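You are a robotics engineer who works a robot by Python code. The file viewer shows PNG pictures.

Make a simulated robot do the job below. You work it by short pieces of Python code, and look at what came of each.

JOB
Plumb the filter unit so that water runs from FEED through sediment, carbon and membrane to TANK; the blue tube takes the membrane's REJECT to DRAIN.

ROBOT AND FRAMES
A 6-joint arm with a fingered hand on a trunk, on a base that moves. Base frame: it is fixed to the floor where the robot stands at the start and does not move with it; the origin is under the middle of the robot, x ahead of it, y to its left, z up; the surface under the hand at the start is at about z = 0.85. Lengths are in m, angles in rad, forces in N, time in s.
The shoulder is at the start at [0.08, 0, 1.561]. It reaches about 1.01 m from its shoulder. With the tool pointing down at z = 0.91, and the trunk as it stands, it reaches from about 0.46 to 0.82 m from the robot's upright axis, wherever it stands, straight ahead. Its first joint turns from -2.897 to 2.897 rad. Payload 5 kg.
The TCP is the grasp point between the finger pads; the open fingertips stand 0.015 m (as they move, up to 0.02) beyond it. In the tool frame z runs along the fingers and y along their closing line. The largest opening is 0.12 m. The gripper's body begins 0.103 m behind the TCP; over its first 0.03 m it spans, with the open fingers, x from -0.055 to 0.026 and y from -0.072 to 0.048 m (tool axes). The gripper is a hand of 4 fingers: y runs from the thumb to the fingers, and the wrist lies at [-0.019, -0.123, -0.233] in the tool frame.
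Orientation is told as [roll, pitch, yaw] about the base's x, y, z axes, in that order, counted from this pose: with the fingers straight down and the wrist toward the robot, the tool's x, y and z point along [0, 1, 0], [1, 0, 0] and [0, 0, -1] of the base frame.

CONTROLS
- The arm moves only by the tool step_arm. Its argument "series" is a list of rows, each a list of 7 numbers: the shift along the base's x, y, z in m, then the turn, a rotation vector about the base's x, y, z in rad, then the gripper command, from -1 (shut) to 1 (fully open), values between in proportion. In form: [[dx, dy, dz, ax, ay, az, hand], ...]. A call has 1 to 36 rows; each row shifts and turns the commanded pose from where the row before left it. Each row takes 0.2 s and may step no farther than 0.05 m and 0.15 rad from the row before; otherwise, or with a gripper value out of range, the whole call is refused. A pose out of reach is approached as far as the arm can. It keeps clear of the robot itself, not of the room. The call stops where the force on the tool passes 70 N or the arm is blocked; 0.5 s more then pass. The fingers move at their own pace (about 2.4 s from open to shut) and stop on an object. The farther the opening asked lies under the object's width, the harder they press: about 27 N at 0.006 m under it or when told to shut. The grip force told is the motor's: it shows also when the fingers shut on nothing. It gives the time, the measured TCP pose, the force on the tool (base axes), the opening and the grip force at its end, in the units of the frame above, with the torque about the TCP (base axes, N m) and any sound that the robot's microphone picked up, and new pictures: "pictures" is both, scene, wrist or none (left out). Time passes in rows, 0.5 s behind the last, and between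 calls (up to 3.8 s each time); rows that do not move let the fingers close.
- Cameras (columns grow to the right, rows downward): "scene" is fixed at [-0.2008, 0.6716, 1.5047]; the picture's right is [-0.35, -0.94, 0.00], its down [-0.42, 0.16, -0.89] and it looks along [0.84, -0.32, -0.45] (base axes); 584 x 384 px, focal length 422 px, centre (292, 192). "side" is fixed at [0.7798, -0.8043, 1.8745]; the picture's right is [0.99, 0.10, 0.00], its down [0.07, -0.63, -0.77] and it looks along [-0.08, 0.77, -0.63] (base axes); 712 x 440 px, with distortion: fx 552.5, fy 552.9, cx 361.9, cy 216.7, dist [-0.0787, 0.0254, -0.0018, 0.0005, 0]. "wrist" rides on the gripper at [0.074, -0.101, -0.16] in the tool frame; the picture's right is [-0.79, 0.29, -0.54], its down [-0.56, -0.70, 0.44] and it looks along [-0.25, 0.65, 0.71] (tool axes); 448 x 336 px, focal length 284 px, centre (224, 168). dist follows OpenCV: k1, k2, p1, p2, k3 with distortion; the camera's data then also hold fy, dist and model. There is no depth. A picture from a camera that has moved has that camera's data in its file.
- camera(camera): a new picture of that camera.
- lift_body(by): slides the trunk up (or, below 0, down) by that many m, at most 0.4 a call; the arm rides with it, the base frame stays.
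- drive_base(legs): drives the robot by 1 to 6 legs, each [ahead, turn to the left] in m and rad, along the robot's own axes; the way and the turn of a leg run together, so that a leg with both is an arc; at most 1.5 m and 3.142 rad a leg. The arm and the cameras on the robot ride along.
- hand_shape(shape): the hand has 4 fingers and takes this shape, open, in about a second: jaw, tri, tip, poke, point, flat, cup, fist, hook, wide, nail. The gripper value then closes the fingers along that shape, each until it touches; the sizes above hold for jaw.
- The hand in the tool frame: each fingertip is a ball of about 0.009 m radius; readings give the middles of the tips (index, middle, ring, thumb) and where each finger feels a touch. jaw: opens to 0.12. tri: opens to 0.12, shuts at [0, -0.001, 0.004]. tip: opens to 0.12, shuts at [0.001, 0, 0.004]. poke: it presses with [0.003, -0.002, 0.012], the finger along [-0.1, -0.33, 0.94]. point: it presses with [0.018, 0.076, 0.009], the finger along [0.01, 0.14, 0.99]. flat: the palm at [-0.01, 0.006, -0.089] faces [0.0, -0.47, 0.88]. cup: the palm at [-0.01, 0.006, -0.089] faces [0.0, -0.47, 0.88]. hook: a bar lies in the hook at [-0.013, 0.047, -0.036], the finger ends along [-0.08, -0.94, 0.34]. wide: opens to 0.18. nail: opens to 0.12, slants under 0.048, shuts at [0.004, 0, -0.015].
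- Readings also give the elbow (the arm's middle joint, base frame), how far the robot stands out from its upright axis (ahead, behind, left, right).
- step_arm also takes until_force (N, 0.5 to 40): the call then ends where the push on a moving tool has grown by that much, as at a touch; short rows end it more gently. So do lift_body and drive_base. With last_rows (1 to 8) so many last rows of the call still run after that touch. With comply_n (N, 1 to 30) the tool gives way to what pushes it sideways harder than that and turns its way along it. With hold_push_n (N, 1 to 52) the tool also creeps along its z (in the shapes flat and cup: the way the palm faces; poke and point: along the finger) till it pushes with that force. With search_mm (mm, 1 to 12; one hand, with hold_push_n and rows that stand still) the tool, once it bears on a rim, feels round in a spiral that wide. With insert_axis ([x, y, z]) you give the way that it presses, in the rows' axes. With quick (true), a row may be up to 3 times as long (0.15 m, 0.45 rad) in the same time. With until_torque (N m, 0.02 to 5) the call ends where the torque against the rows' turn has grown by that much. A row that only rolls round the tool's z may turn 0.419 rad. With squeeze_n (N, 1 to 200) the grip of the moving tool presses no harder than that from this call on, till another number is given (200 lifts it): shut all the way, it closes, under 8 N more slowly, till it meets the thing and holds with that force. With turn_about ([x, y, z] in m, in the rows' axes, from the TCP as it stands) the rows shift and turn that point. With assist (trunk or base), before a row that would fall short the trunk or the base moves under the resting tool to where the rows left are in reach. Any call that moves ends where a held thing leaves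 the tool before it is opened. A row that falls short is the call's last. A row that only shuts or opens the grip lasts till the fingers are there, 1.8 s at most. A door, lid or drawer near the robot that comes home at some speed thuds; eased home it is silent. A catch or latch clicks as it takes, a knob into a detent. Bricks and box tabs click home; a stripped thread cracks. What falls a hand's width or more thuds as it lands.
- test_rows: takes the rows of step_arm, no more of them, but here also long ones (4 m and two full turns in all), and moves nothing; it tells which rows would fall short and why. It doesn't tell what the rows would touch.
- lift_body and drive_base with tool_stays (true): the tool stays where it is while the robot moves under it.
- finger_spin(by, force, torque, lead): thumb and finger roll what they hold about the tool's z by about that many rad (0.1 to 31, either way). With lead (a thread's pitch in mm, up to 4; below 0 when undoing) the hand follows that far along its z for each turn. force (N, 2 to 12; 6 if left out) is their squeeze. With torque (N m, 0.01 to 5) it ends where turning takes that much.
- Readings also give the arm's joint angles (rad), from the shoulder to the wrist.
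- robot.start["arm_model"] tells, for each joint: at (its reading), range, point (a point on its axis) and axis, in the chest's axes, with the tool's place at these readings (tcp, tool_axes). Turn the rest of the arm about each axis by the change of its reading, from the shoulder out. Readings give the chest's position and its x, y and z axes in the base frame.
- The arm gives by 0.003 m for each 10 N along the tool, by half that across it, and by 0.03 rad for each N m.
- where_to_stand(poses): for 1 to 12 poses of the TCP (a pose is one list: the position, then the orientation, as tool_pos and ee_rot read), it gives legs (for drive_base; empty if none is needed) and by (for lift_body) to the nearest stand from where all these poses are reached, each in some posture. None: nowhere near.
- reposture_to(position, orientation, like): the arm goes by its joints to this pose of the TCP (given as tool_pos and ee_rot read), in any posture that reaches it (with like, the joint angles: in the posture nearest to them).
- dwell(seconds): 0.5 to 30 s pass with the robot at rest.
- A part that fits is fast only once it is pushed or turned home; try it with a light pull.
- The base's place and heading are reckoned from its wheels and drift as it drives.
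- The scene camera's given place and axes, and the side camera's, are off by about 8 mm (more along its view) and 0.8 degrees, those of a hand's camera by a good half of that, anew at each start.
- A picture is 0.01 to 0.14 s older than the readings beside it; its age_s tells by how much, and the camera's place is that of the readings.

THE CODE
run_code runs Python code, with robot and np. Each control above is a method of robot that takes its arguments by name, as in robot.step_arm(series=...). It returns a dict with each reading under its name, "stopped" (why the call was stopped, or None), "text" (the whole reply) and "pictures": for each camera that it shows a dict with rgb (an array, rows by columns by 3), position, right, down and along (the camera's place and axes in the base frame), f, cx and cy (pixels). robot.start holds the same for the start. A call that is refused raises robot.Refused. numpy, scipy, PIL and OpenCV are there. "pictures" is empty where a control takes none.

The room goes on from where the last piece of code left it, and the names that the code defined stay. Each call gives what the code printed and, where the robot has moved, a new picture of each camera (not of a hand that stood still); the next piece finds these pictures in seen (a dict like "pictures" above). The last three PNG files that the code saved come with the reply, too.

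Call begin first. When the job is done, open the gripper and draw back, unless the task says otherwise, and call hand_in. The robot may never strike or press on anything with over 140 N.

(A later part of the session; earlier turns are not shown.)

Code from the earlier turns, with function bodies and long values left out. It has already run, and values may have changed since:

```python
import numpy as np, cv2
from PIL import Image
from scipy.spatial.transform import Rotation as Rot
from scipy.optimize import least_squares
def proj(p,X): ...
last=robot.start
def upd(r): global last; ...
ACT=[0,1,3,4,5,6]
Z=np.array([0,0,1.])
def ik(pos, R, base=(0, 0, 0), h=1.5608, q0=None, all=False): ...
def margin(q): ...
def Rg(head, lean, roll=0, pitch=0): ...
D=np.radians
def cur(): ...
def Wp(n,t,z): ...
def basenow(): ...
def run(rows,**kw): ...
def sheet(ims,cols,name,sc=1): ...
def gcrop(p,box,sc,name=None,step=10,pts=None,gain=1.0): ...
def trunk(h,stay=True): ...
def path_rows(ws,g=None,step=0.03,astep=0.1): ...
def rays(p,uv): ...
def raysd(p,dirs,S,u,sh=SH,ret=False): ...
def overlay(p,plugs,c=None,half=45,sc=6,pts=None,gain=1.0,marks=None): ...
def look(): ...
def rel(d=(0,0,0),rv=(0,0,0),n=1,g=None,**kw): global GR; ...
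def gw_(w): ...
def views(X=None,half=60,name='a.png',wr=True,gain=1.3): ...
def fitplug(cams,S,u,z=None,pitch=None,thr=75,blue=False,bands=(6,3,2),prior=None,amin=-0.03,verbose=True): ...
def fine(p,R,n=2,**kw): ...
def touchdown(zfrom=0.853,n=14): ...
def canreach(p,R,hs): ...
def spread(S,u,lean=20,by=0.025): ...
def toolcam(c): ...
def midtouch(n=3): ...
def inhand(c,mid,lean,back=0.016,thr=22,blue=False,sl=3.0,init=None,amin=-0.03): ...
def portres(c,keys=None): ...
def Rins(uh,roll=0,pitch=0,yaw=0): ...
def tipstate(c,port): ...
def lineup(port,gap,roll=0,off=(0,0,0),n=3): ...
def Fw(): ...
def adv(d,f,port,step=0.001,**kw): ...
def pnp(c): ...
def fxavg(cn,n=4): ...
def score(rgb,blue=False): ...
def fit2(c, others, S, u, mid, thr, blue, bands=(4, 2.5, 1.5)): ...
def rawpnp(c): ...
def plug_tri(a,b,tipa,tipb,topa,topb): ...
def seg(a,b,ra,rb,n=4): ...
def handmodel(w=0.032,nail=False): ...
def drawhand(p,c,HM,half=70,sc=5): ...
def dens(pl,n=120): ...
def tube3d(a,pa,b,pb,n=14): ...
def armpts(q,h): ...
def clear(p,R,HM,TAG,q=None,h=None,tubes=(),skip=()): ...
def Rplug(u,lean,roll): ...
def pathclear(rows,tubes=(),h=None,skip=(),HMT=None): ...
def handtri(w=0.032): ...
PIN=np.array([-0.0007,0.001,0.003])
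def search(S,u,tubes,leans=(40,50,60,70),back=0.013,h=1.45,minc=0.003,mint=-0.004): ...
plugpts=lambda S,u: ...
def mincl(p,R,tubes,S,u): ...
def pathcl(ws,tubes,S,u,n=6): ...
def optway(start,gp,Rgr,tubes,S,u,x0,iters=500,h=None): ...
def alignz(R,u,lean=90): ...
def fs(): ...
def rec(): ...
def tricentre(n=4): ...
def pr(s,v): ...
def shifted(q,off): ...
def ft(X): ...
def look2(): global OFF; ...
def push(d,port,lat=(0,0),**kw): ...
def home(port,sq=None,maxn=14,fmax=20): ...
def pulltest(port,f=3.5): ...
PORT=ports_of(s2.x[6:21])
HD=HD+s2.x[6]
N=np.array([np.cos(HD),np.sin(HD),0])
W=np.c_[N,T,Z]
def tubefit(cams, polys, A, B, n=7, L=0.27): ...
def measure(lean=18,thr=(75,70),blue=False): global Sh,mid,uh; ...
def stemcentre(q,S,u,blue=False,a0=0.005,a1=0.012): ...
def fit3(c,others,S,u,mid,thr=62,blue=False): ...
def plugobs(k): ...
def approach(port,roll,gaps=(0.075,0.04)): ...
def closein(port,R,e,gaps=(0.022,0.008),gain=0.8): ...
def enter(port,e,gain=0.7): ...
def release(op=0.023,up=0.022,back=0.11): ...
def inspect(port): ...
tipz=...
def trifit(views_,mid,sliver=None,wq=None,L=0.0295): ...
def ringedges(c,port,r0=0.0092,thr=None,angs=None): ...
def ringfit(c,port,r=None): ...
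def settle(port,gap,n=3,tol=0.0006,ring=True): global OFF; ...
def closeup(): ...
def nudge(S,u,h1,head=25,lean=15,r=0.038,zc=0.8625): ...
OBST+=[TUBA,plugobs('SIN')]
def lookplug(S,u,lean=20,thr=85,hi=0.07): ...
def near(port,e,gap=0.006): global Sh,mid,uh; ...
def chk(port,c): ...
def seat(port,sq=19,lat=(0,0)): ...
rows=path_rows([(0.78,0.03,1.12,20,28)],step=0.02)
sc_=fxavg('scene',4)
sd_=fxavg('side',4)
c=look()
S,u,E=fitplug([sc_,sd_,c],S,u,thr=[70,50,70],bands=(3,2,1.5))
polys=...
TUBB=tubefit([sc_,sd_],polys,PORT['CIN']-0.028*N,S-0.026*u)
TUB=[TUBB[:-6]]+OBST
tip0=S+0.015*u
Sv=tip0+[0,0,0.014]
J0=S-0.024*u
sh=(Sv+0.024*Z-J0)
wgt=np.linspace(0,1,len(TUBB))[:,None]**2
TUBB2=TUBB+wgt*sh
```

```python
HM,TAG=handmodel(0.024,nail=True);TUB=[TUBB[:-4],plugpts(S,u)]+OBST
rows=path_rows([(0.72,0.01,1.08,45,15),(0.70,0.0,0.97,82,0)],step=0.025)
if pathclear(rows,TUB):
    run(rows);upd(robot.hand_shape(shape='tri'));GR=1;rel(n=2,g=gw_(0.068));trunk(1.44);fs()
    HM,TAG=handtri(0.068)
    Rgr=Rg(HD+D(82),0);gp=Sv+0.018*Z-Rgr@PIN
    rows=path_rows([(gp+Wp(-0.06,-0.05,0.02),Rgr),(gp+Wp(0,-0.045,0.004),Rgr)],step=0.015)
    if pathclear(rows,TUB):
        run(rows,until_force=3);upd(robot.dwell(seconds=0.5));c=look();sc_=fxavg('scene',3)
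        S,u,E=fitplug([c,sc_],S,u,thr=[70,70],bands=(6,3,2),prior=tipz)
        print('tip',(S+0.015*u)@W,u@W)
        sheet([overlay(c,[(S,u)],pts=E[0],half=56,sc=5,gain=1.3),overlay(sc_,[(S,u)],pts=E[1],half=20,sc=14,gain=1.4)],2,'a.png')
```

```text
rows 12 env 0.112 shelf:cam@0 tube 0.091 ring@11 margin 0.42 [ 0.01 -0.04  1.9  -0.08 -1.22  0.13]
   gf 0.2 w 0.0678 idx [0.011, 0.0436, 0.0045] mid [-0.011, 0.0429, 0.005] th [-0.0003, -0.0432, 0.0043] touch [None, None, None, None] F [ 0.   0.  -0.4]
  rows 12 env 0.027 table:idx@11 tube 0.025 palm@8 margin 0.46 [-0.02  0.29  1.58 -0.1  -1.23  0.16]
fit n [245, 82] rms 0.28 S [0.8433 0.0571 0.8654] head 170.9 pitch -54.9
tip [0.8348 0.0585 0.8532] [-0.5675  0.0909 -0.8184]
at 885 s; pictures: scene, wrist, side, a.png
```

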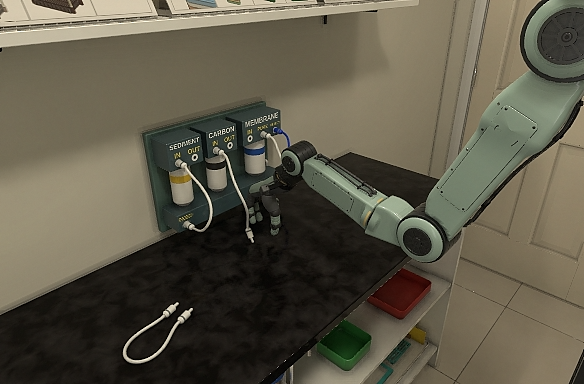

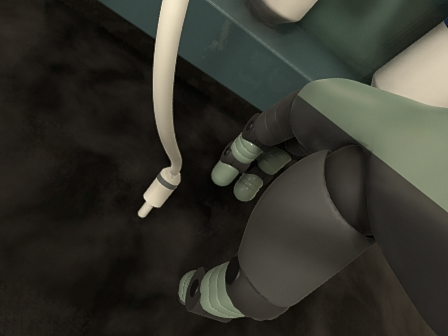

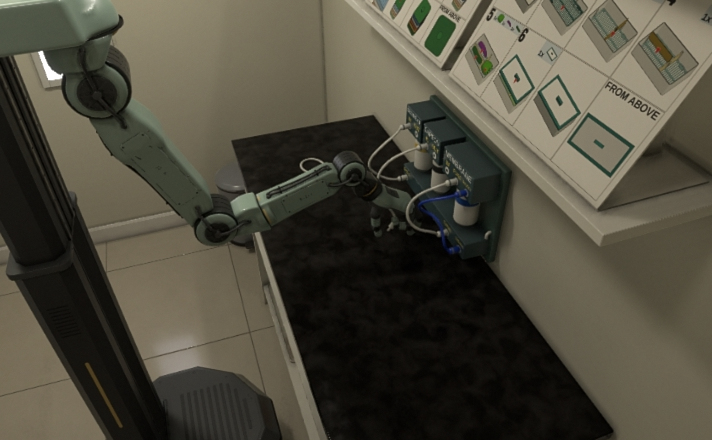

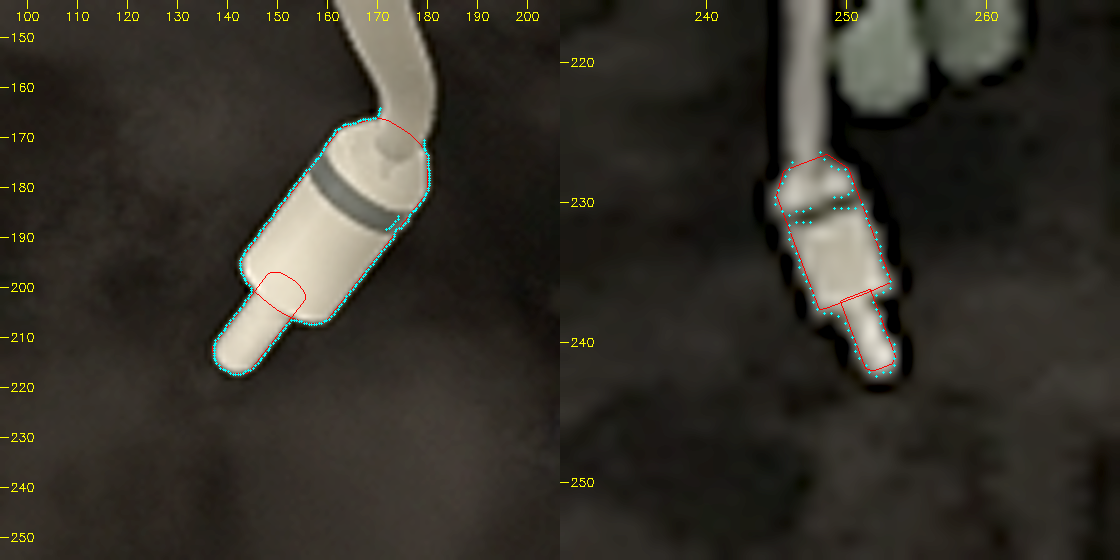

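```python
tip0=S+0.015*u;Sv=tip0.copy();Sv[2]=0.8665;Rgr=Rg(HD+D(81),0);gp=Sv+0.0165*Z-Rgr@PIN
fine(gp,Rgr,n=8,until_force=3);upd(robot.dwell(seconds=0.5));c=look();e=gp-c['tp'];print(e@W)
if np.linalg.norm(e)>0.0012: rel(e*0.8)
ims=[look()]
for w in (0.05,0.035,0.022):
    rel(n=3,g=gw_(w),squeeze_n=4);ims.append(look());fs()
sheet([overlay(x,[],c=(212,215),half=60,sc=4,gain=1.4) for x in ims],2,'a.png')
sc_=fxavg('scene',3);Image.fromarray(overlay(sc_,[(Sv,-Z)],half=20,sc=14,gain=1.4)).save('b.png')
```

```text
[ 0.0011 -0.0009  0.0005]
   gf 0.1 w 0.0489 idx [0.0111, 0.0349, 0.0054] mid [-0.0113, 0.0342, 0.005] th [-0.0009, -0.0349, 0.0037] touch [None, None, None, None] F [ 0.1 -0.  -0.1]
   gf 0.1 w 0.0337 idx [0.0103, 0.0258, 0.0049] mid [-0.0117, 0.0261, 0.0049] th [0.0001, -0.0268, 0.0049] touch [None, None, None, None] F [-0.2  0.   0. ]
   gf 0.0 w 0.0231 idx [0.0111, 0.0202, 0.0052] mid [-0.0105, 0.0202, 0.0054] th [0.0007, -0.021, 0.0029] touch [None, None, None, None] F [-0.  -0.1  0. ]
at 892 s; pictures: scene, wrist, side, a.png, b.png
```

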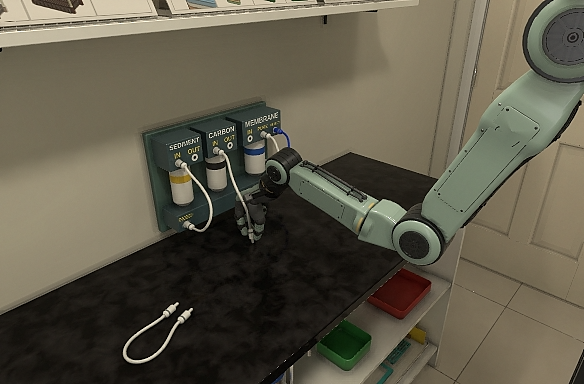

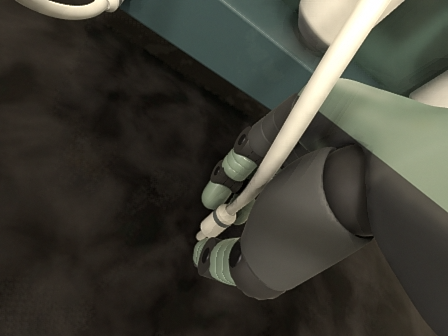

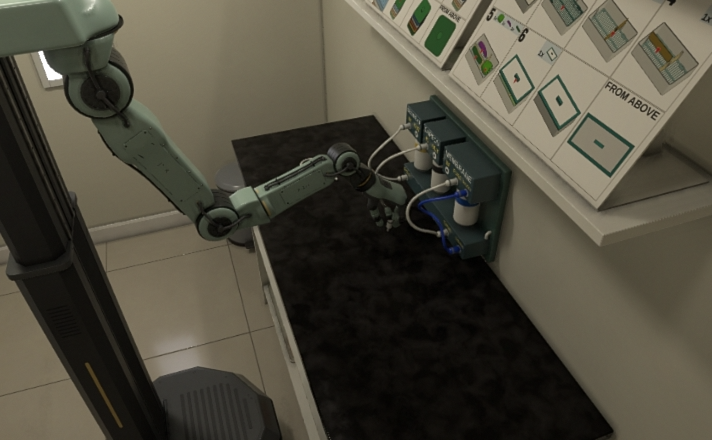

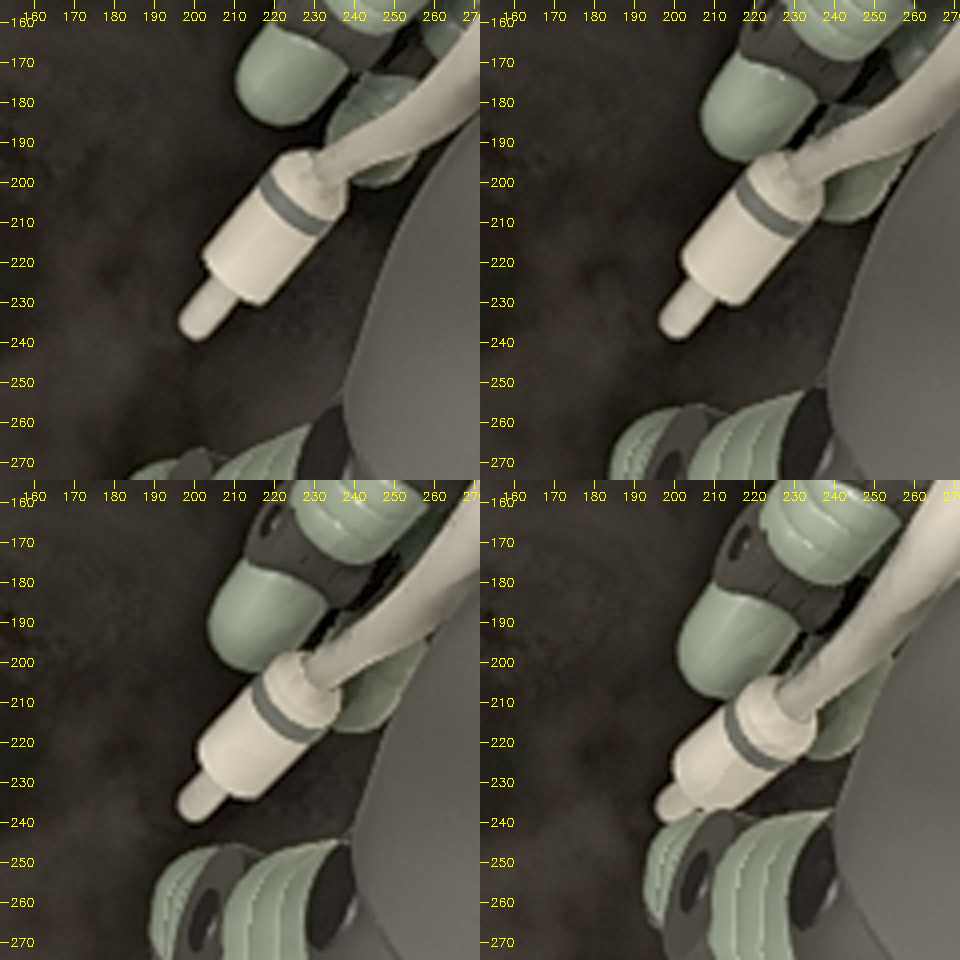

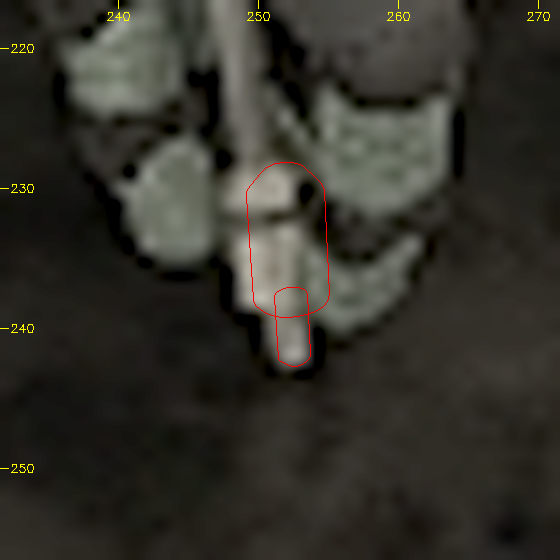

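```python
p,R=cur();rel(-R[:,1]*0.001,n=3,g=gw_(0.012));ims=[look()]
rel(n=5,g=-1,squeeze_n=6);fs();ims.append(look())
rel([0,0,0.008],n=4);fs();ims.append(look())
mid=tricentre();cg=ims[-1]
sheet([overlay(x,[],c=(218,222),half=40,sc=6,gain=1.4) for x in ims],3,'a.png')
sc_=fxavg('scene',3);Sw=cg['tp']+cg['tR']@(mid+[0,0,0.0155]);Image.fromarray(overlay(sc_,[(Sw,cg['tR'][:,2])],half=15,sc=20,gain=1.4)).save('b.png')
```

```text
gf 6.0 w 0.0039 idx [0.0117, 0.0116, 0.0048] mid [-0.0109, 0.0114, 0.0049] th [0.0005, -0.0128, 0.0038] touch [[0.0069, 0.0062, 0.0039], [-0.0054, 0.0079, 0.0106], None, [0.0009, -0.0048, 0.0038]] F [ 0.2 -0.2  0.8]
   gf 6.2 w 0.0038 idx [0.0117, 0.0116, 0.0048] mid [-0.0109, 0.0114, 0.0049] th [0.0005, -0.0128, 0.0038] touch [[0.0066, 0.007, 0.0043], [-0.0054, 0.0064, 0.0084], None, [0.0007, -0.0055, 0.0047]] F [ 0.9 -0.1  0.2]
touch [[0.0068000000000000005, 0.006625000000000001, 0.0038], [-0.0050750000000000005, 0.007300000000000001, 0.008175], [0.001, -0.005299999999999999, 0.0040999999999999995]] centre [0.0006 0.0023] res [0.0004 0.0005 0.0005]
at 899 s; pictures: scene, wrist, side, a.png, b.png
```

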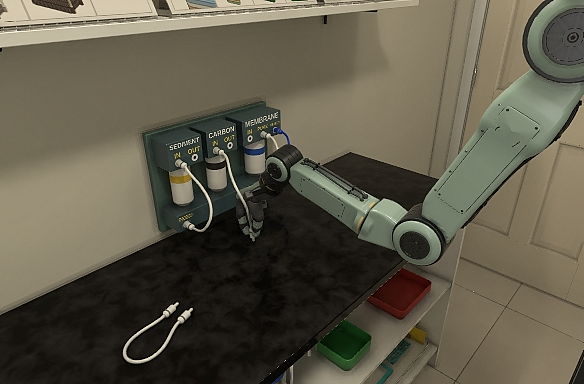

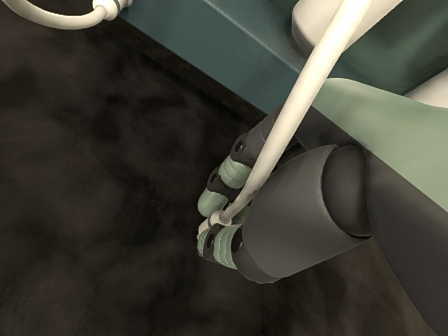

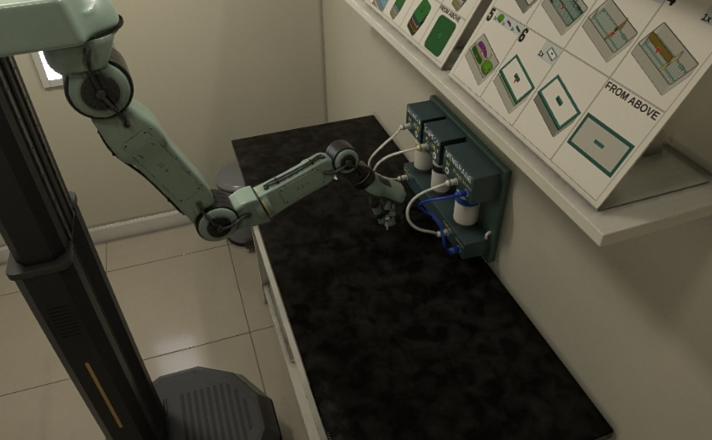

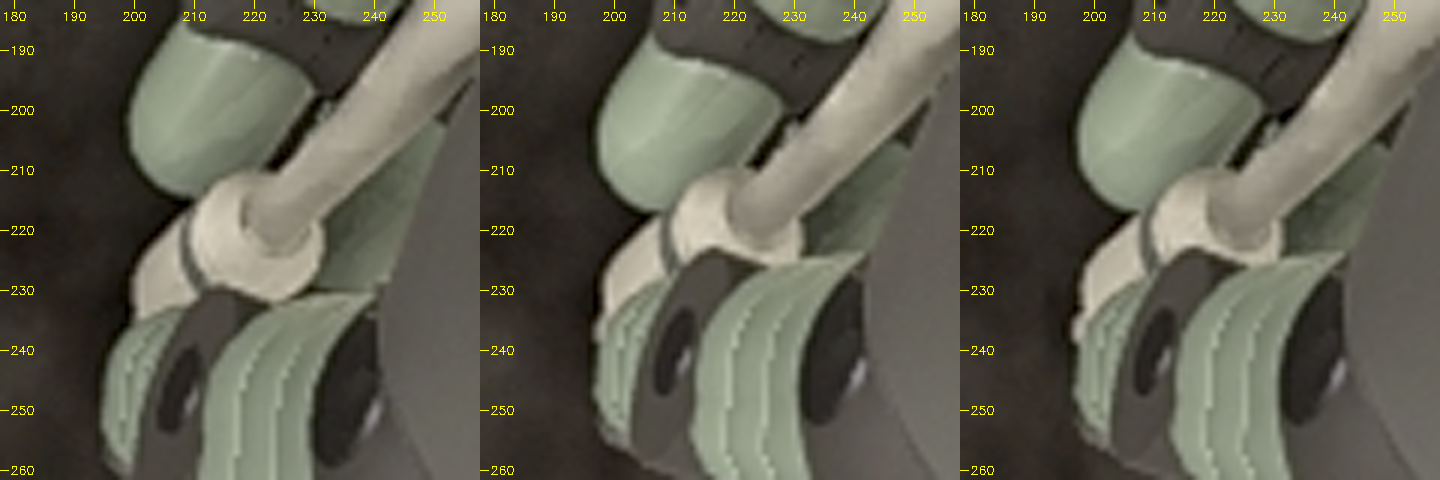

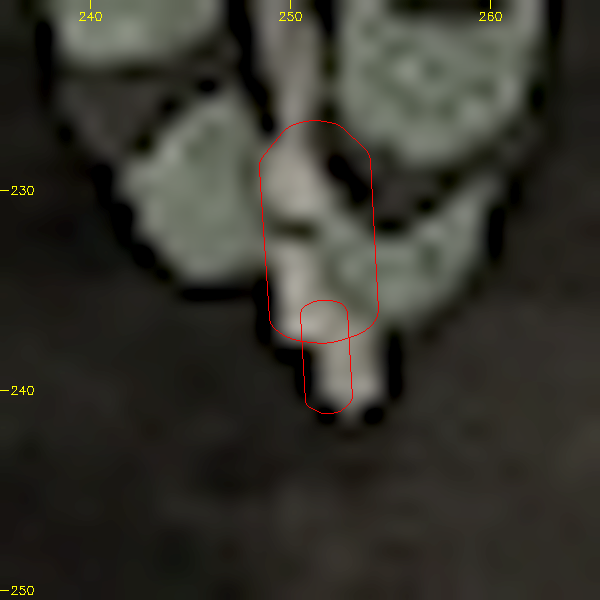

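```python
rel([0,0,-0.0075],n=4,until_force=2);rel(n=3,g=gw_(0.011));fs();ims=[look()]
p,R=cur();rel(-R[:,0]*0.0045,n=3);upd(robot.dwell(seconds=0.5));ims.append(look());print(R.T@(cur()[0]-p))
rel(n=5,g=-1,squeeze_n=6);fs();ims.append(look())
sheet([overlay(x,[],c=(218,222),half=40,sc=6,gain=1.4) for x in ims],3,'a.png');cg=ims[-1];mid=tricentre()
sc_=fxavg('scene',3);Sw=cg['tp']+cg['tR']@(mid+[0,0,0.0155]);Image.fromarray(overlay(sc_,[(Sw,cg['tR'][:,2])],half=15,sc=20,gain=1.4)).save('b.png')
```

```text
gf 0.1 w 0.0117 idx [0.0109, 0.0149, 0.0053] mid [-0.011, 0.0147, 0.0045] th [0.0004, -0.016, 0.0038] touch [None, None, None, None] F [ 0.1 -0.   0.6]
[-0.0036 -0.0007 -0.0002]
   gf 4.6 w 0.003 idx [0.0121, 0.0117, 0.0063] mid [-0.0113, 0.0091, 0.0043] th [0.0005, -0.0136, 0.0045] touch [[0.0071, 0.0067, 0.0051], [-0.0049, 0.005, 0.0081], None, [0.0011, -0.0062, 0.0028]] F [0.1 0.  0.5]
touch [[0.0072, 0.006750000000000001, 0.0050750000000000005], [-0.004925, 0.005325, 0.0082], [0.0009499999999999999, -0.005825, 0.00285]] centre [0.0016 0.0017] res [0.0004 0.0003 0.0005]
at 906 s; pictures: scene, wrist, side, a.png, b.png
```

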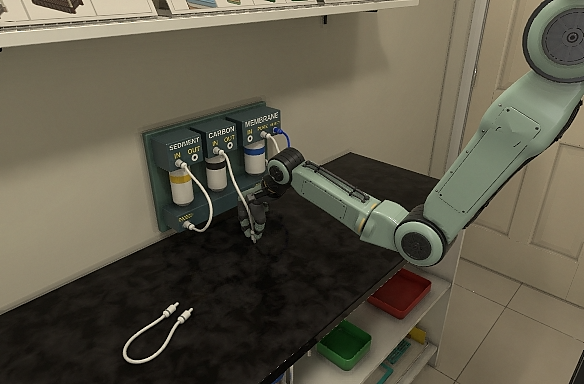

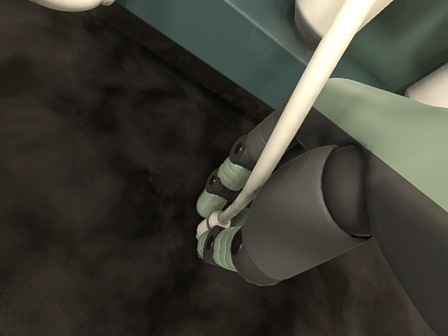

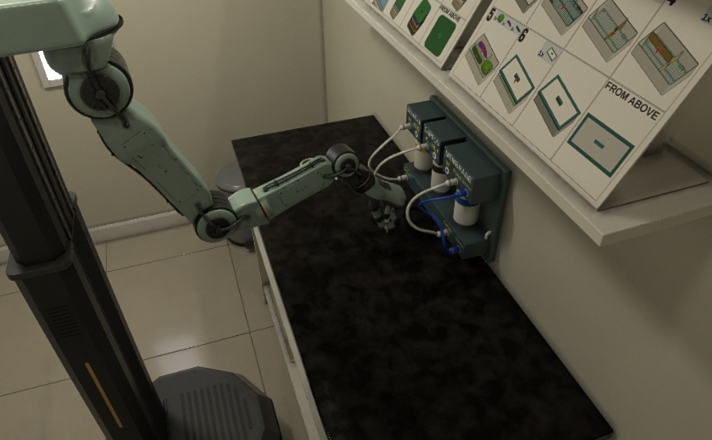

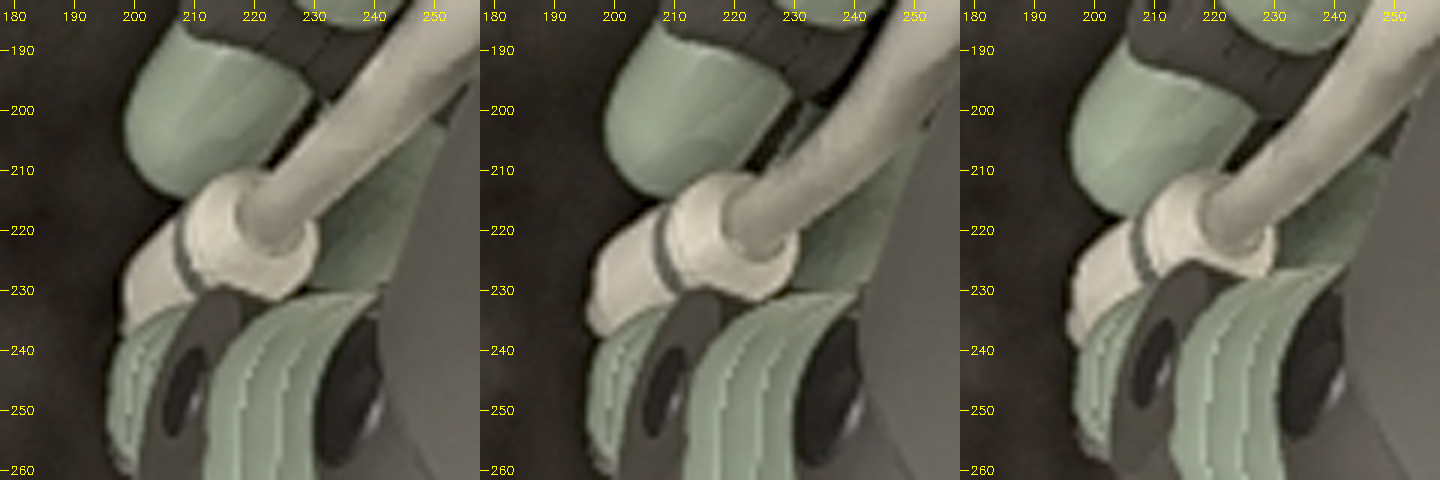

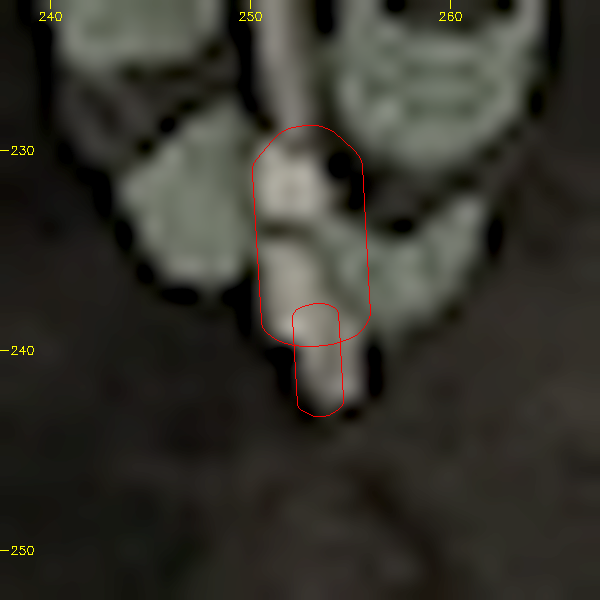

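```python
def redness(c):
    q=dict(c);a=c['rgb'].astype(float);v=np.clip((a[...,0]-a[...,1]*0.93)*9,0,255)*(a[...,0]>75);return v
Image.fromarray(gcrop(cg,(188,200,238,250),16,step=5,gain=1.1)).save('a.png')
```

```text
at 906 s; pictures: a.png
```

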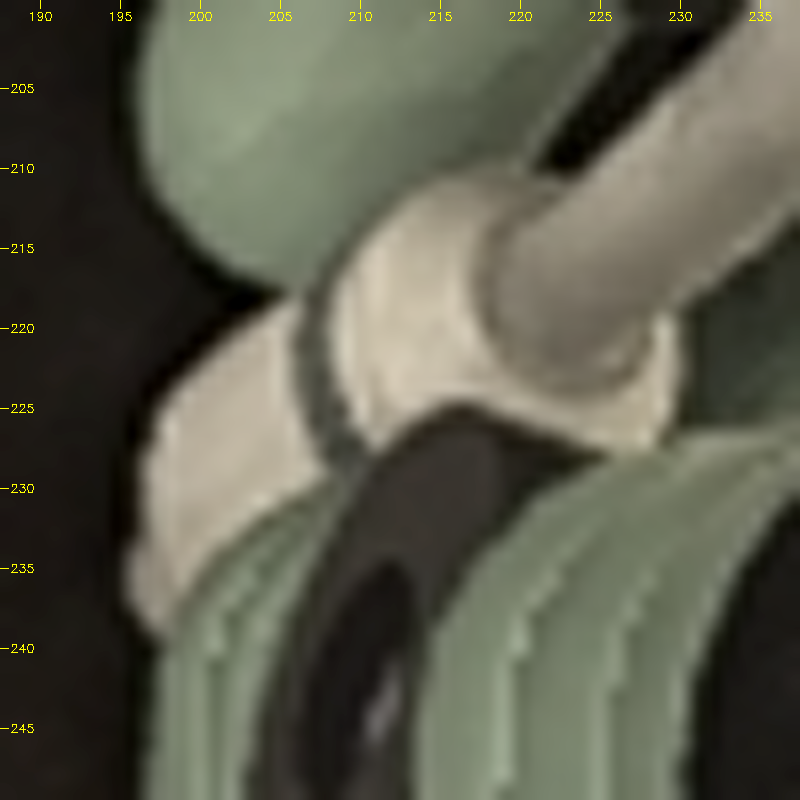

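```python
def ptsfit(qw,pts,mid,others=(),S0=None,u0=None,sig=0.35):
    dirs=rays(qw,np.array(pts,float));u0=np.array([0,0,1.]) if u0 is None else u0;S0=mid+0.0155*u0 if S0 is None else S0
    ms=[stemcentre(q,S0,u0,False,0.007,0.013) for q in others]
    def un(x):
        v=u0+np.array([x[3],x[4],0])*0.02;v/=np.linalg.norm(v);return S0+x[:3]*1e-3,v
    def f(x):
        s,v=un(x);d=mid-s;d=d-(d@v)*v
        return np.r_[raysd(qw,dirs,s,v)/sig,d/0.0006,[((proj(q,s+a*v)-m)@n)/0.25 for q,(m,n,a) in zip(others,ms)],x*0.02]
    s_=least_squares(f,np.zeros(5),jac=lambda x:np.array([(f(x+0.03*e)-f(x-0.03*e))/0.06 for e in np.eye(5)]).T)
    s,v=un(s_.x);print('tip',s+0.015*v,'uh',v,'back %.4f'%((s-mid)@v),'res',np.round(s_.fun[:-5],1));return s,v
qs=dict(sc_);qs['tp'],qs['tR']=cg['tp'],cg['tR'];qs=toolcam(qs);qw=toolcam(cg)
pts=[(195.3,236),(196,238.3),(196.3,230),(197.3,225),(200,222),(204,219),(210,213.3),(214,210.7),(218,209.8),(230,222),(229.3,226.5),(229.5,219.5)]
ptsfit(qw,pts,mid);Sh,uh=ptsfit(qw,pts,mid,[qs])
sheet([overlay(qw,[(Sh,uh)],half=25,sc=12,marks=np.array(pts)),overlay(qs,[(Sh,uh)],half=15,sc=20,gain=1.4)],2,'a.png')
```

```text
tip [-0.001   0.0027  0.0353] uh [-0.0963  0.0433  0.9944] back 0.0150 res [-0.8  0.4  0.7  0.6  0.2 -0.4  1.3  0.1 -0.7  0.4  1.3 -0.3 -0.5  0.5 -0.1]
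   stem offset px -0.70 width 2.8 peak 93 bg -4 -5
tip [-0.0011  0.0027  0.0354] uh [-0.0963  0.0422  0.9945] back 0.0151 res [-0.8  0.4  0.8  0.7  0.3 -0.3  1.4  0.1 -0.6  0.4  1.3 -0.3 -0.4  0.4 -0.1  0.7]
at 906 s; pictures: a.png
```

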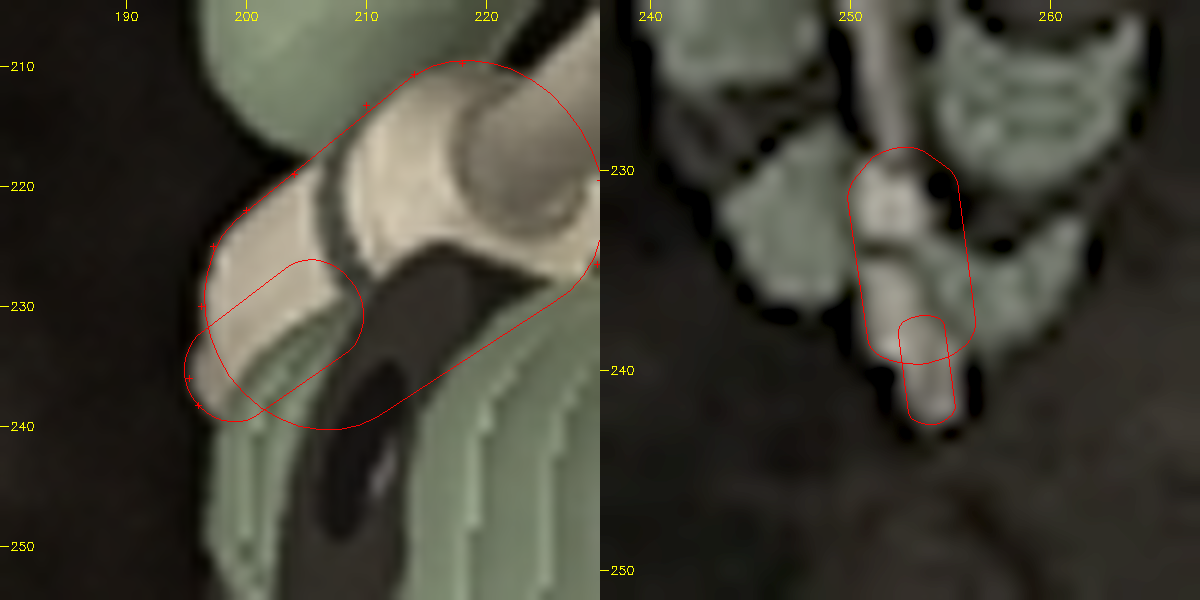

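```python
HM,TAG=handtri(0.005);b=basenow()[0];tipt=Sh+0.015*uh
for port in ('SOUT','MIN'):
  print(port)
  for ro in (30,0,-45,-90,-120,-150,-180,-210,-240):
    R=Rins(uh,ro);out=[]
    for h in (1.3,1.4,1.5,1.555):
        ms=[]
        for gap in (0.16,0.07,-0.015):
            p=PORT[port]-gap*N-R@tipt;Q=ik(p,R,b,h,all=True);ms.append(margin(Q[1]) if Q else -9)
        out.append('%.2f'%min(ms))
    q=ik(p,R,b,1.45,all=True)[1];ce,ct=clear(p,R,HM,TAG,q,1.45,OBST);cb=clear(p,R,HM,TAG,q,1.45,[TUBB[:14]])[1]
    print('  ',ro,out,'env %.3f %s'%ce,'tube %.3f %s'%ct,'own %.3f %s'%cb,np.round(q[ACT],2))
```

```text
SOUT
   30 ['0.07', '-0.12', '0.11', '0.27'] env 0.004 heads:mid tube 0.007 th own 0.004 idx [-0.5   0.41  1.35 -1.23 -1.15 -2.97]
   0 ['0.25', '-0.06', '-0.06', '0.11'] env 0.004 heads:mid tube 0.001 th own 0.001 mid [-0.49  0.4   1.18 -1.65 -1.1  -3.06]
   -45 ['0.43', '0.08', '-0.08', '-9.00'] env 0.004 heads:mid tube 0.003 th own -0.008 ring [-0.38  0.36  1.05 -2.29 -0.99  3.08]
   -90 ['0.02', '-0.12', '-0.17', '-0.19'] env 0.004 heads:mid tube 0.024 idx own 0.009 ring [-0.2   0.28  1.16 -3.01 -0.74  2.99]
   -120 ['0.35', '0.05', '-0.05', '0.05'] env 0.004 heads:mid tube 0.016 idx own 0.013 th [-0.09  0.24  1.33  2.6  -0.56 -3.12]
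   -150 ['0.23', '0.44', '0.04', '-0.13'] env 0.004 heads:mid tube 0.009 idx own -0.003 th [-0.04  0.23  1.51  1.72 -0.53 -2.69]
   -180 ['0.13', '0.30', '0.40', '0.13'] env 0.004 heads:mid tube 0.004 idx own 0.008 th [-0.05  0.25  1.67  0.97 -0.69 -2.4 ]
   -210 ['0.08', '0.22', '0.42', '0.41'] env 0.004 heads:mid tube 0.002 idx own 0.027 th [-0.13  0.3   1.76  0.44 -0.92 -2.39]
   -240 ['0.11', '0.22', '0.40', '0.48'] env 0.004 heads:mid tube -0.004 mid own 0.045 th [-0.25  0.35  1.76  0.01 -1.1  -2.52]
MIN
   30 ['0.18', '0.09', '-0.11', '0.10'] env 0.004 heads:mid tube -0.009 idx own 0.072 th [-0.15  0.25  1.59 -1.01 -0.87  3.06]
   0 ['0.29', '0.07', '-0.02', '0.19'] env 0.004 heads:mid tube -0.011 palm own 0.069 th [-0.14  0.24  1.42 -1.59 -0.74 -3.13]
   -45 ['0.23', '-0.09', '0.19', '0.13'] env 0.004 heads:mid tube -0.012 ring own 0.089 th [-0.    0.25  1.21 -2.57 -0.71 -2.87]
   -90 ['0.39', '0.12', '0.01', '-0.03'] env 0.004 heads:mid tube -0.002 th own 0.100 idx [ 0.19  0.28  1.16  2.81 -0.78 -2.73]
   -120 ['0.42', '0.49', '0.16', '-0.01'] env 0.004 heads:mid tube -0.016 th own 0.089 idx [ 0.3   0.29  1.25  2.26 -0.84 -2.68]
   -150 ['0.34', '0.54', '0.17', '-0.03'] env 0.004 heads:mid tube -0.015 th own 0.075 idx [ 0.35  0.3   1.41  1.74 -0.91 -2.64]
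   -180 ['0.24', '0.40', '0.19', '-0.01'] env 0.004 heads:mid tube 0.001 th own 0.073 idx [ 0.33  0.32  1.57  1.26 -1.   -2.65]
   -210 ['0.13', '0.27', '0.15', '-0.00'] env 0.004 heads:mid tube 0.015 th own 0.061 ring [ 0.26  0.32  1.71  0.81 -1.11 -2.73]
   -240 ['0.06', '0.17', '0.03', '-0.05'] env 0.004 heads:mid tube 0.026 idx own 0.056 ring [ 0.14  0.32  1.8   0.37 -1.17 -2.88]
at 906 s; pictures: none, as the robot has not moved
```

```python
def PR(n,t,z,roll,pitch,yaw=0): return (Wp(n,t,z),Rins(uh,roll,pitch,yaw))
def trace(rows,h=None,every=3):
    p,R=cur();b,h0=basenow();h=h or h0;q=np.array(last['joint angles'])
    for i,r in enumerate(rows):
        p=p+r[:3];R=Rot.from_rotvec(r[3:6]).as_matrix()@R;qn=ik(p,R,b,h,q)
        if qn is None: print('unreach',i);return
        if i%every==0 or i==len(rows)-1: print(i,np.round(p@W,3),np.round(qn[ACT],2),'dq %.2f'%np.abs(qn-q).max())
        q=qn
wsB=[PR(0.815,0.052,0.92,-95,68),PR(0.78,0.048,0.97,-125,45,10),PR(0.765,0.06,1.03,-165,22,10),PR(0.78,0.11,1.08,-190,5,3),PR(0.82,0.14,1.10,-195,0)]
rows=path_rows(wsB,step=0.01,astep=0.06);trace(rows,every=4);pathclear(rows,OBST)
```

```text
0 [0.828 0.055 0.89 ] [-0.1   0.26  1.61 -0.14 -1.2   0.24] dq 0.05
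4 [0.821 0.053 0.907] [-0.05  0.15  1.73  0.   -1.02  0.06] dq 0.05
8 [0.812 0.052 0.924] [ 0.02  0.06  1.8   0.22 -0.87 -0.2 ] dq 0.08
12 [0.802 0.051 0.938] [ 0.08  0.02  1.83  0.46 -0.83 -0.57] dq 0.10
16 [0.792 0.049 0.952] [ 0.15 -0.    1.85  0.73 -0.86 -0.95] dq 0.09
20 [0.782 0.048 0.966] [ 0.22 -0.    1.85  0.96 -0.96 -1.29] dq 0.08
24 [0.777 0.051 0.983] [ 0.24 -0.    1.87  1.04 -1.03 -1.54] dq 0.06
28 [0.773 0.054 1.   ] [ 0.25 -0.01  1.91  1.08 -1.09 -1.75] dq 0.05
32 [0.768 0.057 1.017] [ 0.26 -0.    1.94  1.11 -1.16 -1.96] dq 0.05
36 [0.767 0.066 1.036] [ 0.24 -0.    1.99  1.1  -1.2  -2.13] dq 0.03
40 [0.773 0.088 1.058] [ 0.13 -0.03  2.07  0.96 -1.1  -2.23] dq 0.04
44 [0.78 0.11 1.08] [ 0.02 -0.04  2.12  0.8  -0.99 -2.32] dq 0.04
48 [0.807 0.13  1.093] [-0.07  0.01  2.08  0.67 -0.91 -2.28] dq 0.03
50 [0.82 0.14 1.1 ] [-0.11  0.04  2.05  0.61 -0.87 -2.27] dq 0.03
  rows 51 env 0.026 table:mid@0 tube 0.048 idx@50 margin 0.45 [-0.11  0.04  2.05  0.61 -0.87 -2.27]
at 906 s; pictures: none, as the robot has not moved
```

```python
rel(n=3,squeeze_n=7);rel([0,0,0.008],n=3);fs()
rows=path_rows(wsB[:2],step=0.008,astep=0.05);run(rows);fs()
c=look();Image.fromarray(overlay(c,[],c=(218,222),half=40,sc=6,gain=1.4)).save('b.png');views(Wp(0.83,0.07,1.0),half=60)
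```

```text
gf 5.6 w 0.0026 idx [0.0124, 0.012, 0.0054] mid [-0.0113, 0.0091, 0.0043] th [-0.0007, -0.0125, 0.0047] touch [[0.0068, 0.0062, 0.0054], [-0.0056, 0.0056, 0.0066], None, [0.0005, -0.0062, 0.004]] F [-0.1  0.5 -0.2]
   gf 7.2 w 0.0022 idx [0.0121, 0.0118, 0.0063] mid [-0.0113, 0.0077, 0.0039] th [-0.0007, -0.0125, 0.0047] touch [[0.0069, 0.0068, 0.0046], [-0.0046, 0.0043, 0.0059], None, [0.0011, -0.006, 0.0045]] F [ 1.4  0.1 -0.3]
at 913 s; pictures: scene, wrist, side, b.png, a.png
```

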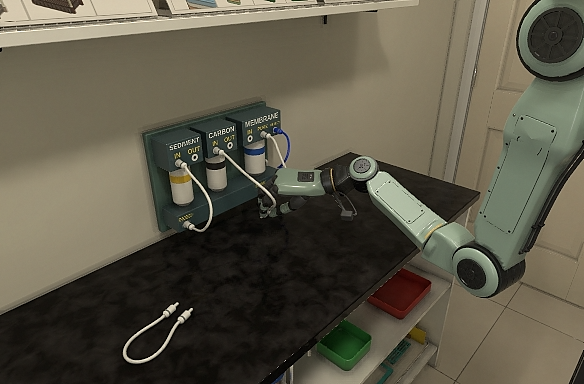

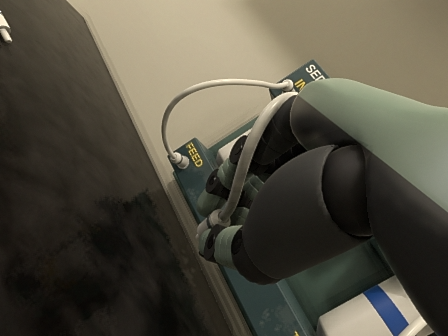

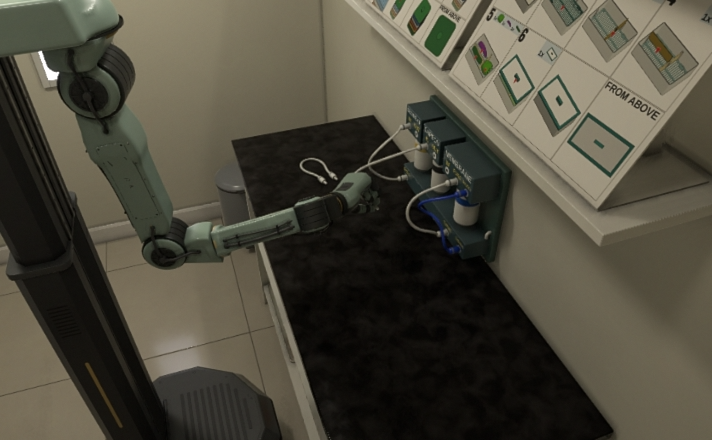

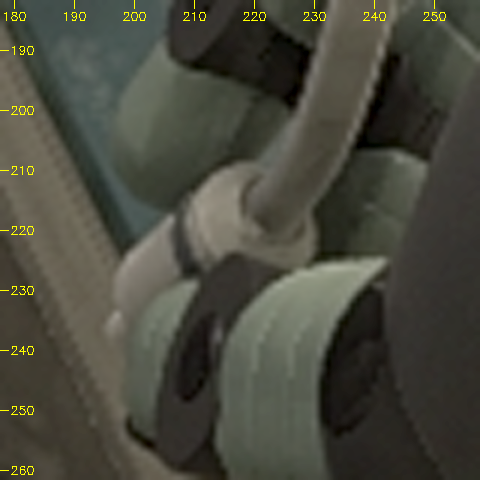

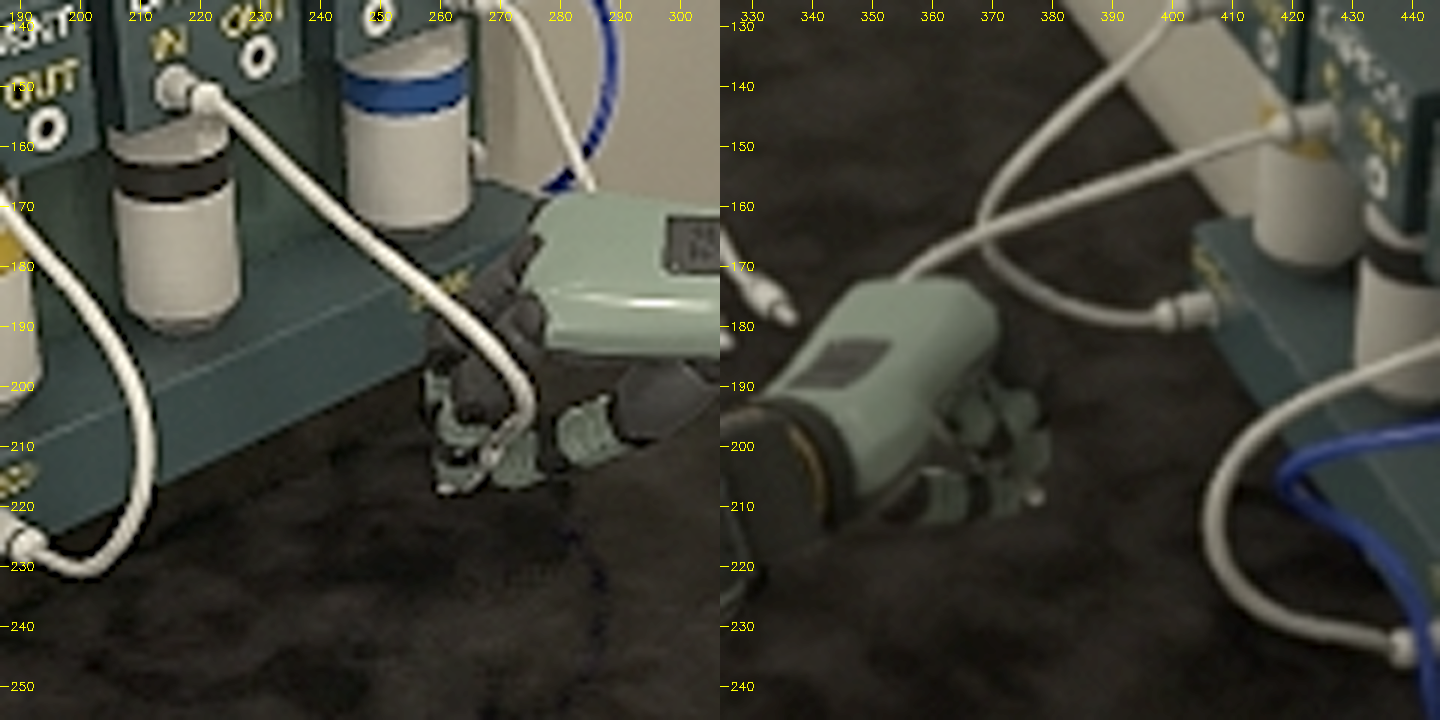

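```python
wsB2=[PR(0.785,0.045,1.04,-130,25,12),PR(0.78,0.04,1.11,-145,3,12)]
rows=path_rows(wsB2,step=0.008,astep=0.05);trace(rows,every=4)
if pathclear(rows,OBST):
    run(rows);fs();upd(robot.dwell(seconds=1))
    c=look();Image.fromarray(overlay(c,[],c=(218,222),half=40,sc=6,gain=1.4)).save('b.png');views(Wp(0.83,0.07,1.07),half=60)
```

```text
0 [0.78  0.047 0.977] [ 0.25 -0.01  1.85  1.05 -0.98 -1.41] dq 0.05
4 [0.783 0.046 1.008] [ 0.27 -0.02  1.86  1.21 -0.96 -1.61] dq 0.05
8 [0.785 0.045 1.04 ] [ 0.3  -0.02  1.86  1.38 -0.97 -1.81] dq 0.05
12 [0.783 0.043 1.068] [ 0.31 -0.02  1.87  1.5  -0.99 -2.03] dq 0.05
16 [0.781 0.041 1.096] [ 0.33 -0.01  1.86  1.62 -1.03 -2.24] dq 0.05
18 [0.78 0.04 1.11] [ 0.34 -0.    1.86  1.67 -1.06 -2.34] dq 0.05
  rows 19 env 0.108 table:th@0 tube 0.098 ring@0 margin 0.66 [ 0.34 -0.    1.86  1.67 -1.06 -2.34]
   gf 7.1 w 0.0022 idx [0.0121, 0.0118, 0.0063] mid [-0.012, 0.0069, 0.0041] th [-0.0007, -0.0125, 0.0047] touch [[0.0066, 0.0068, 0.0049], [-0.0053, 0.0045, 0.0053], None, [0.0014, -0.0051, 0.0034]] F [ 0.6 -0.4  0.1]
at 918 s; pictures: scene, wrist, side, b.png, a.png
```

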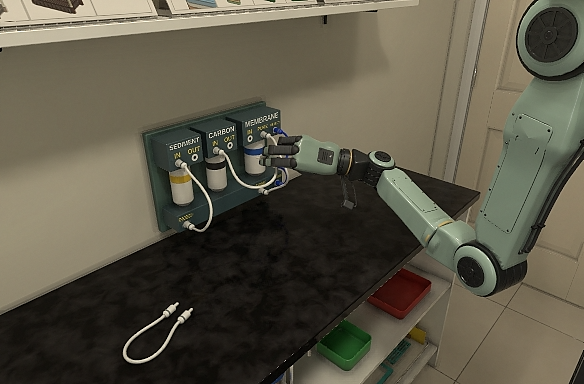

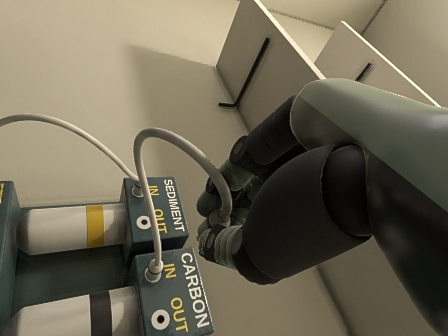

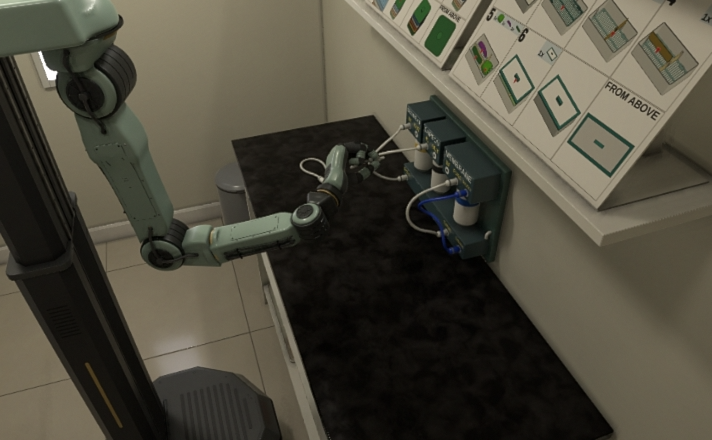

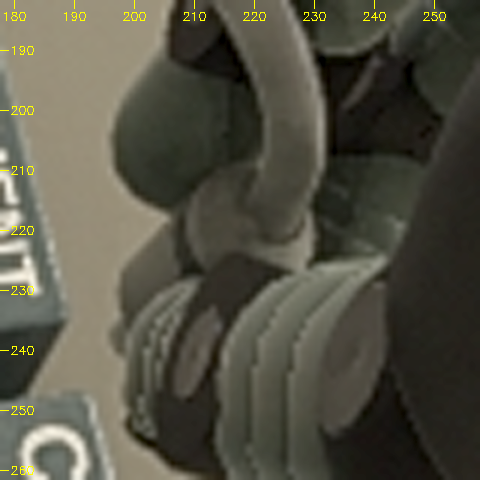

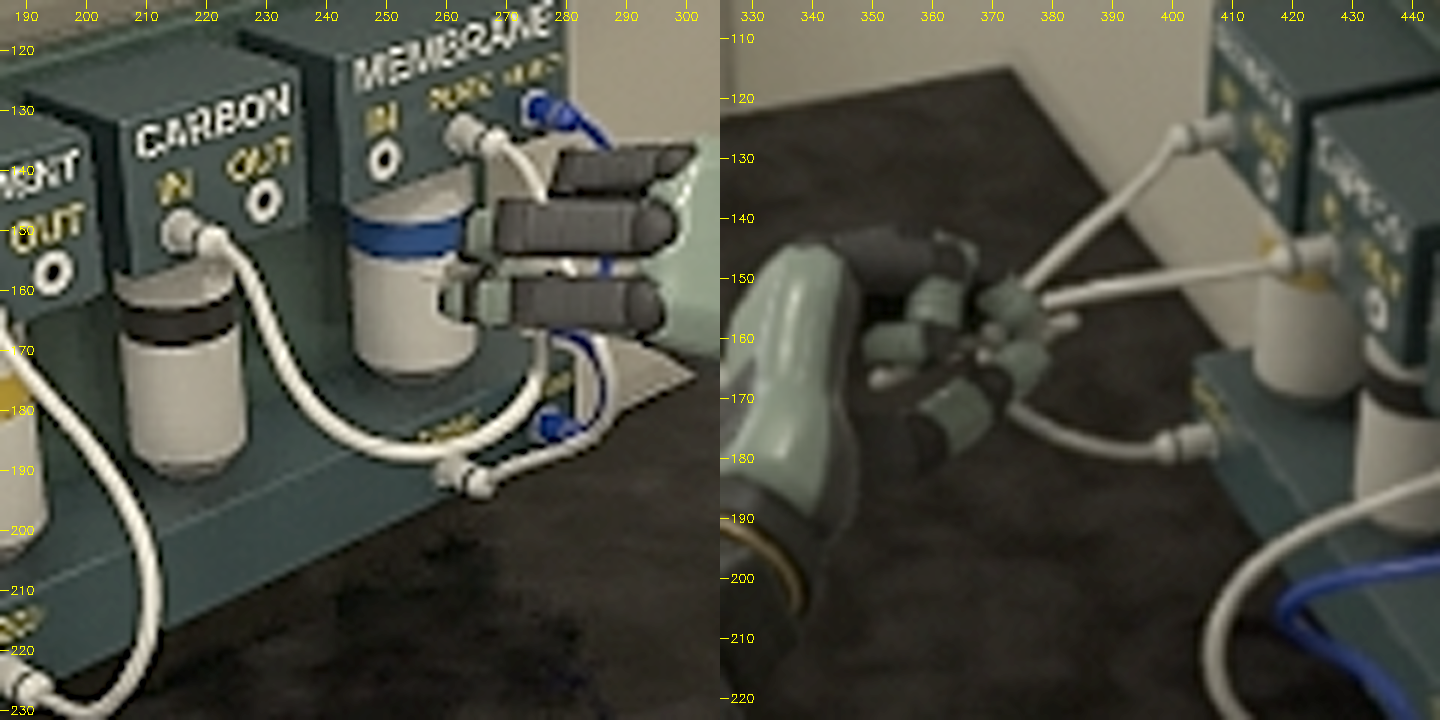

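```python
RA=rec()
rows=path_rows([PR(0.80,0.085,1.10,-190,0,-10)],step=0.008,astep=0.05)
if pathclear(rows,OBST):
    run(rows);fs();RB=rec();mid=tricentre()
    X_=Sh+0.012*uh
    sheet([overlay(q,[(Sh,uh)],c=proj(q,X_),half=h_,sc=s_,gain=1.5) for R_ in (RA,RB) for q,h_,s_ in zip(R_,(28,14,14),(8,16,16))],3,'a.png')
```

```text
rows 18 env 0.127 heads:mid@17 tube 0.090 idx@17 margin 0.44 [-0.07 -0.06  2.13  0.51 -0.75 -2.11]
   gf 6.6 w 0.0022 idx [0.0121, 0.0118, 0.0063] mid [-0.012, 0.0069, 0.0041] th [-0.0009, -0.0131, 0.0034] touch [[0.0074, 0.0076, 0.0053], [-0.006, 0.0051, 0.0047], None, [0.0016, -0.0043, 0.0043]] F [ 0.2  0.8 -0.5]
touch [[0.0072, 0.007075, 0.0054], [-0.00525, 0.0048000000000000004, 0.004875], [0.001, -0.004875, 0.0036]] centre [0.0016 0.0024] res [0.0002 0.0002 0.0002]
at 925 s; pictures: scene, wrist, side, a.png
```

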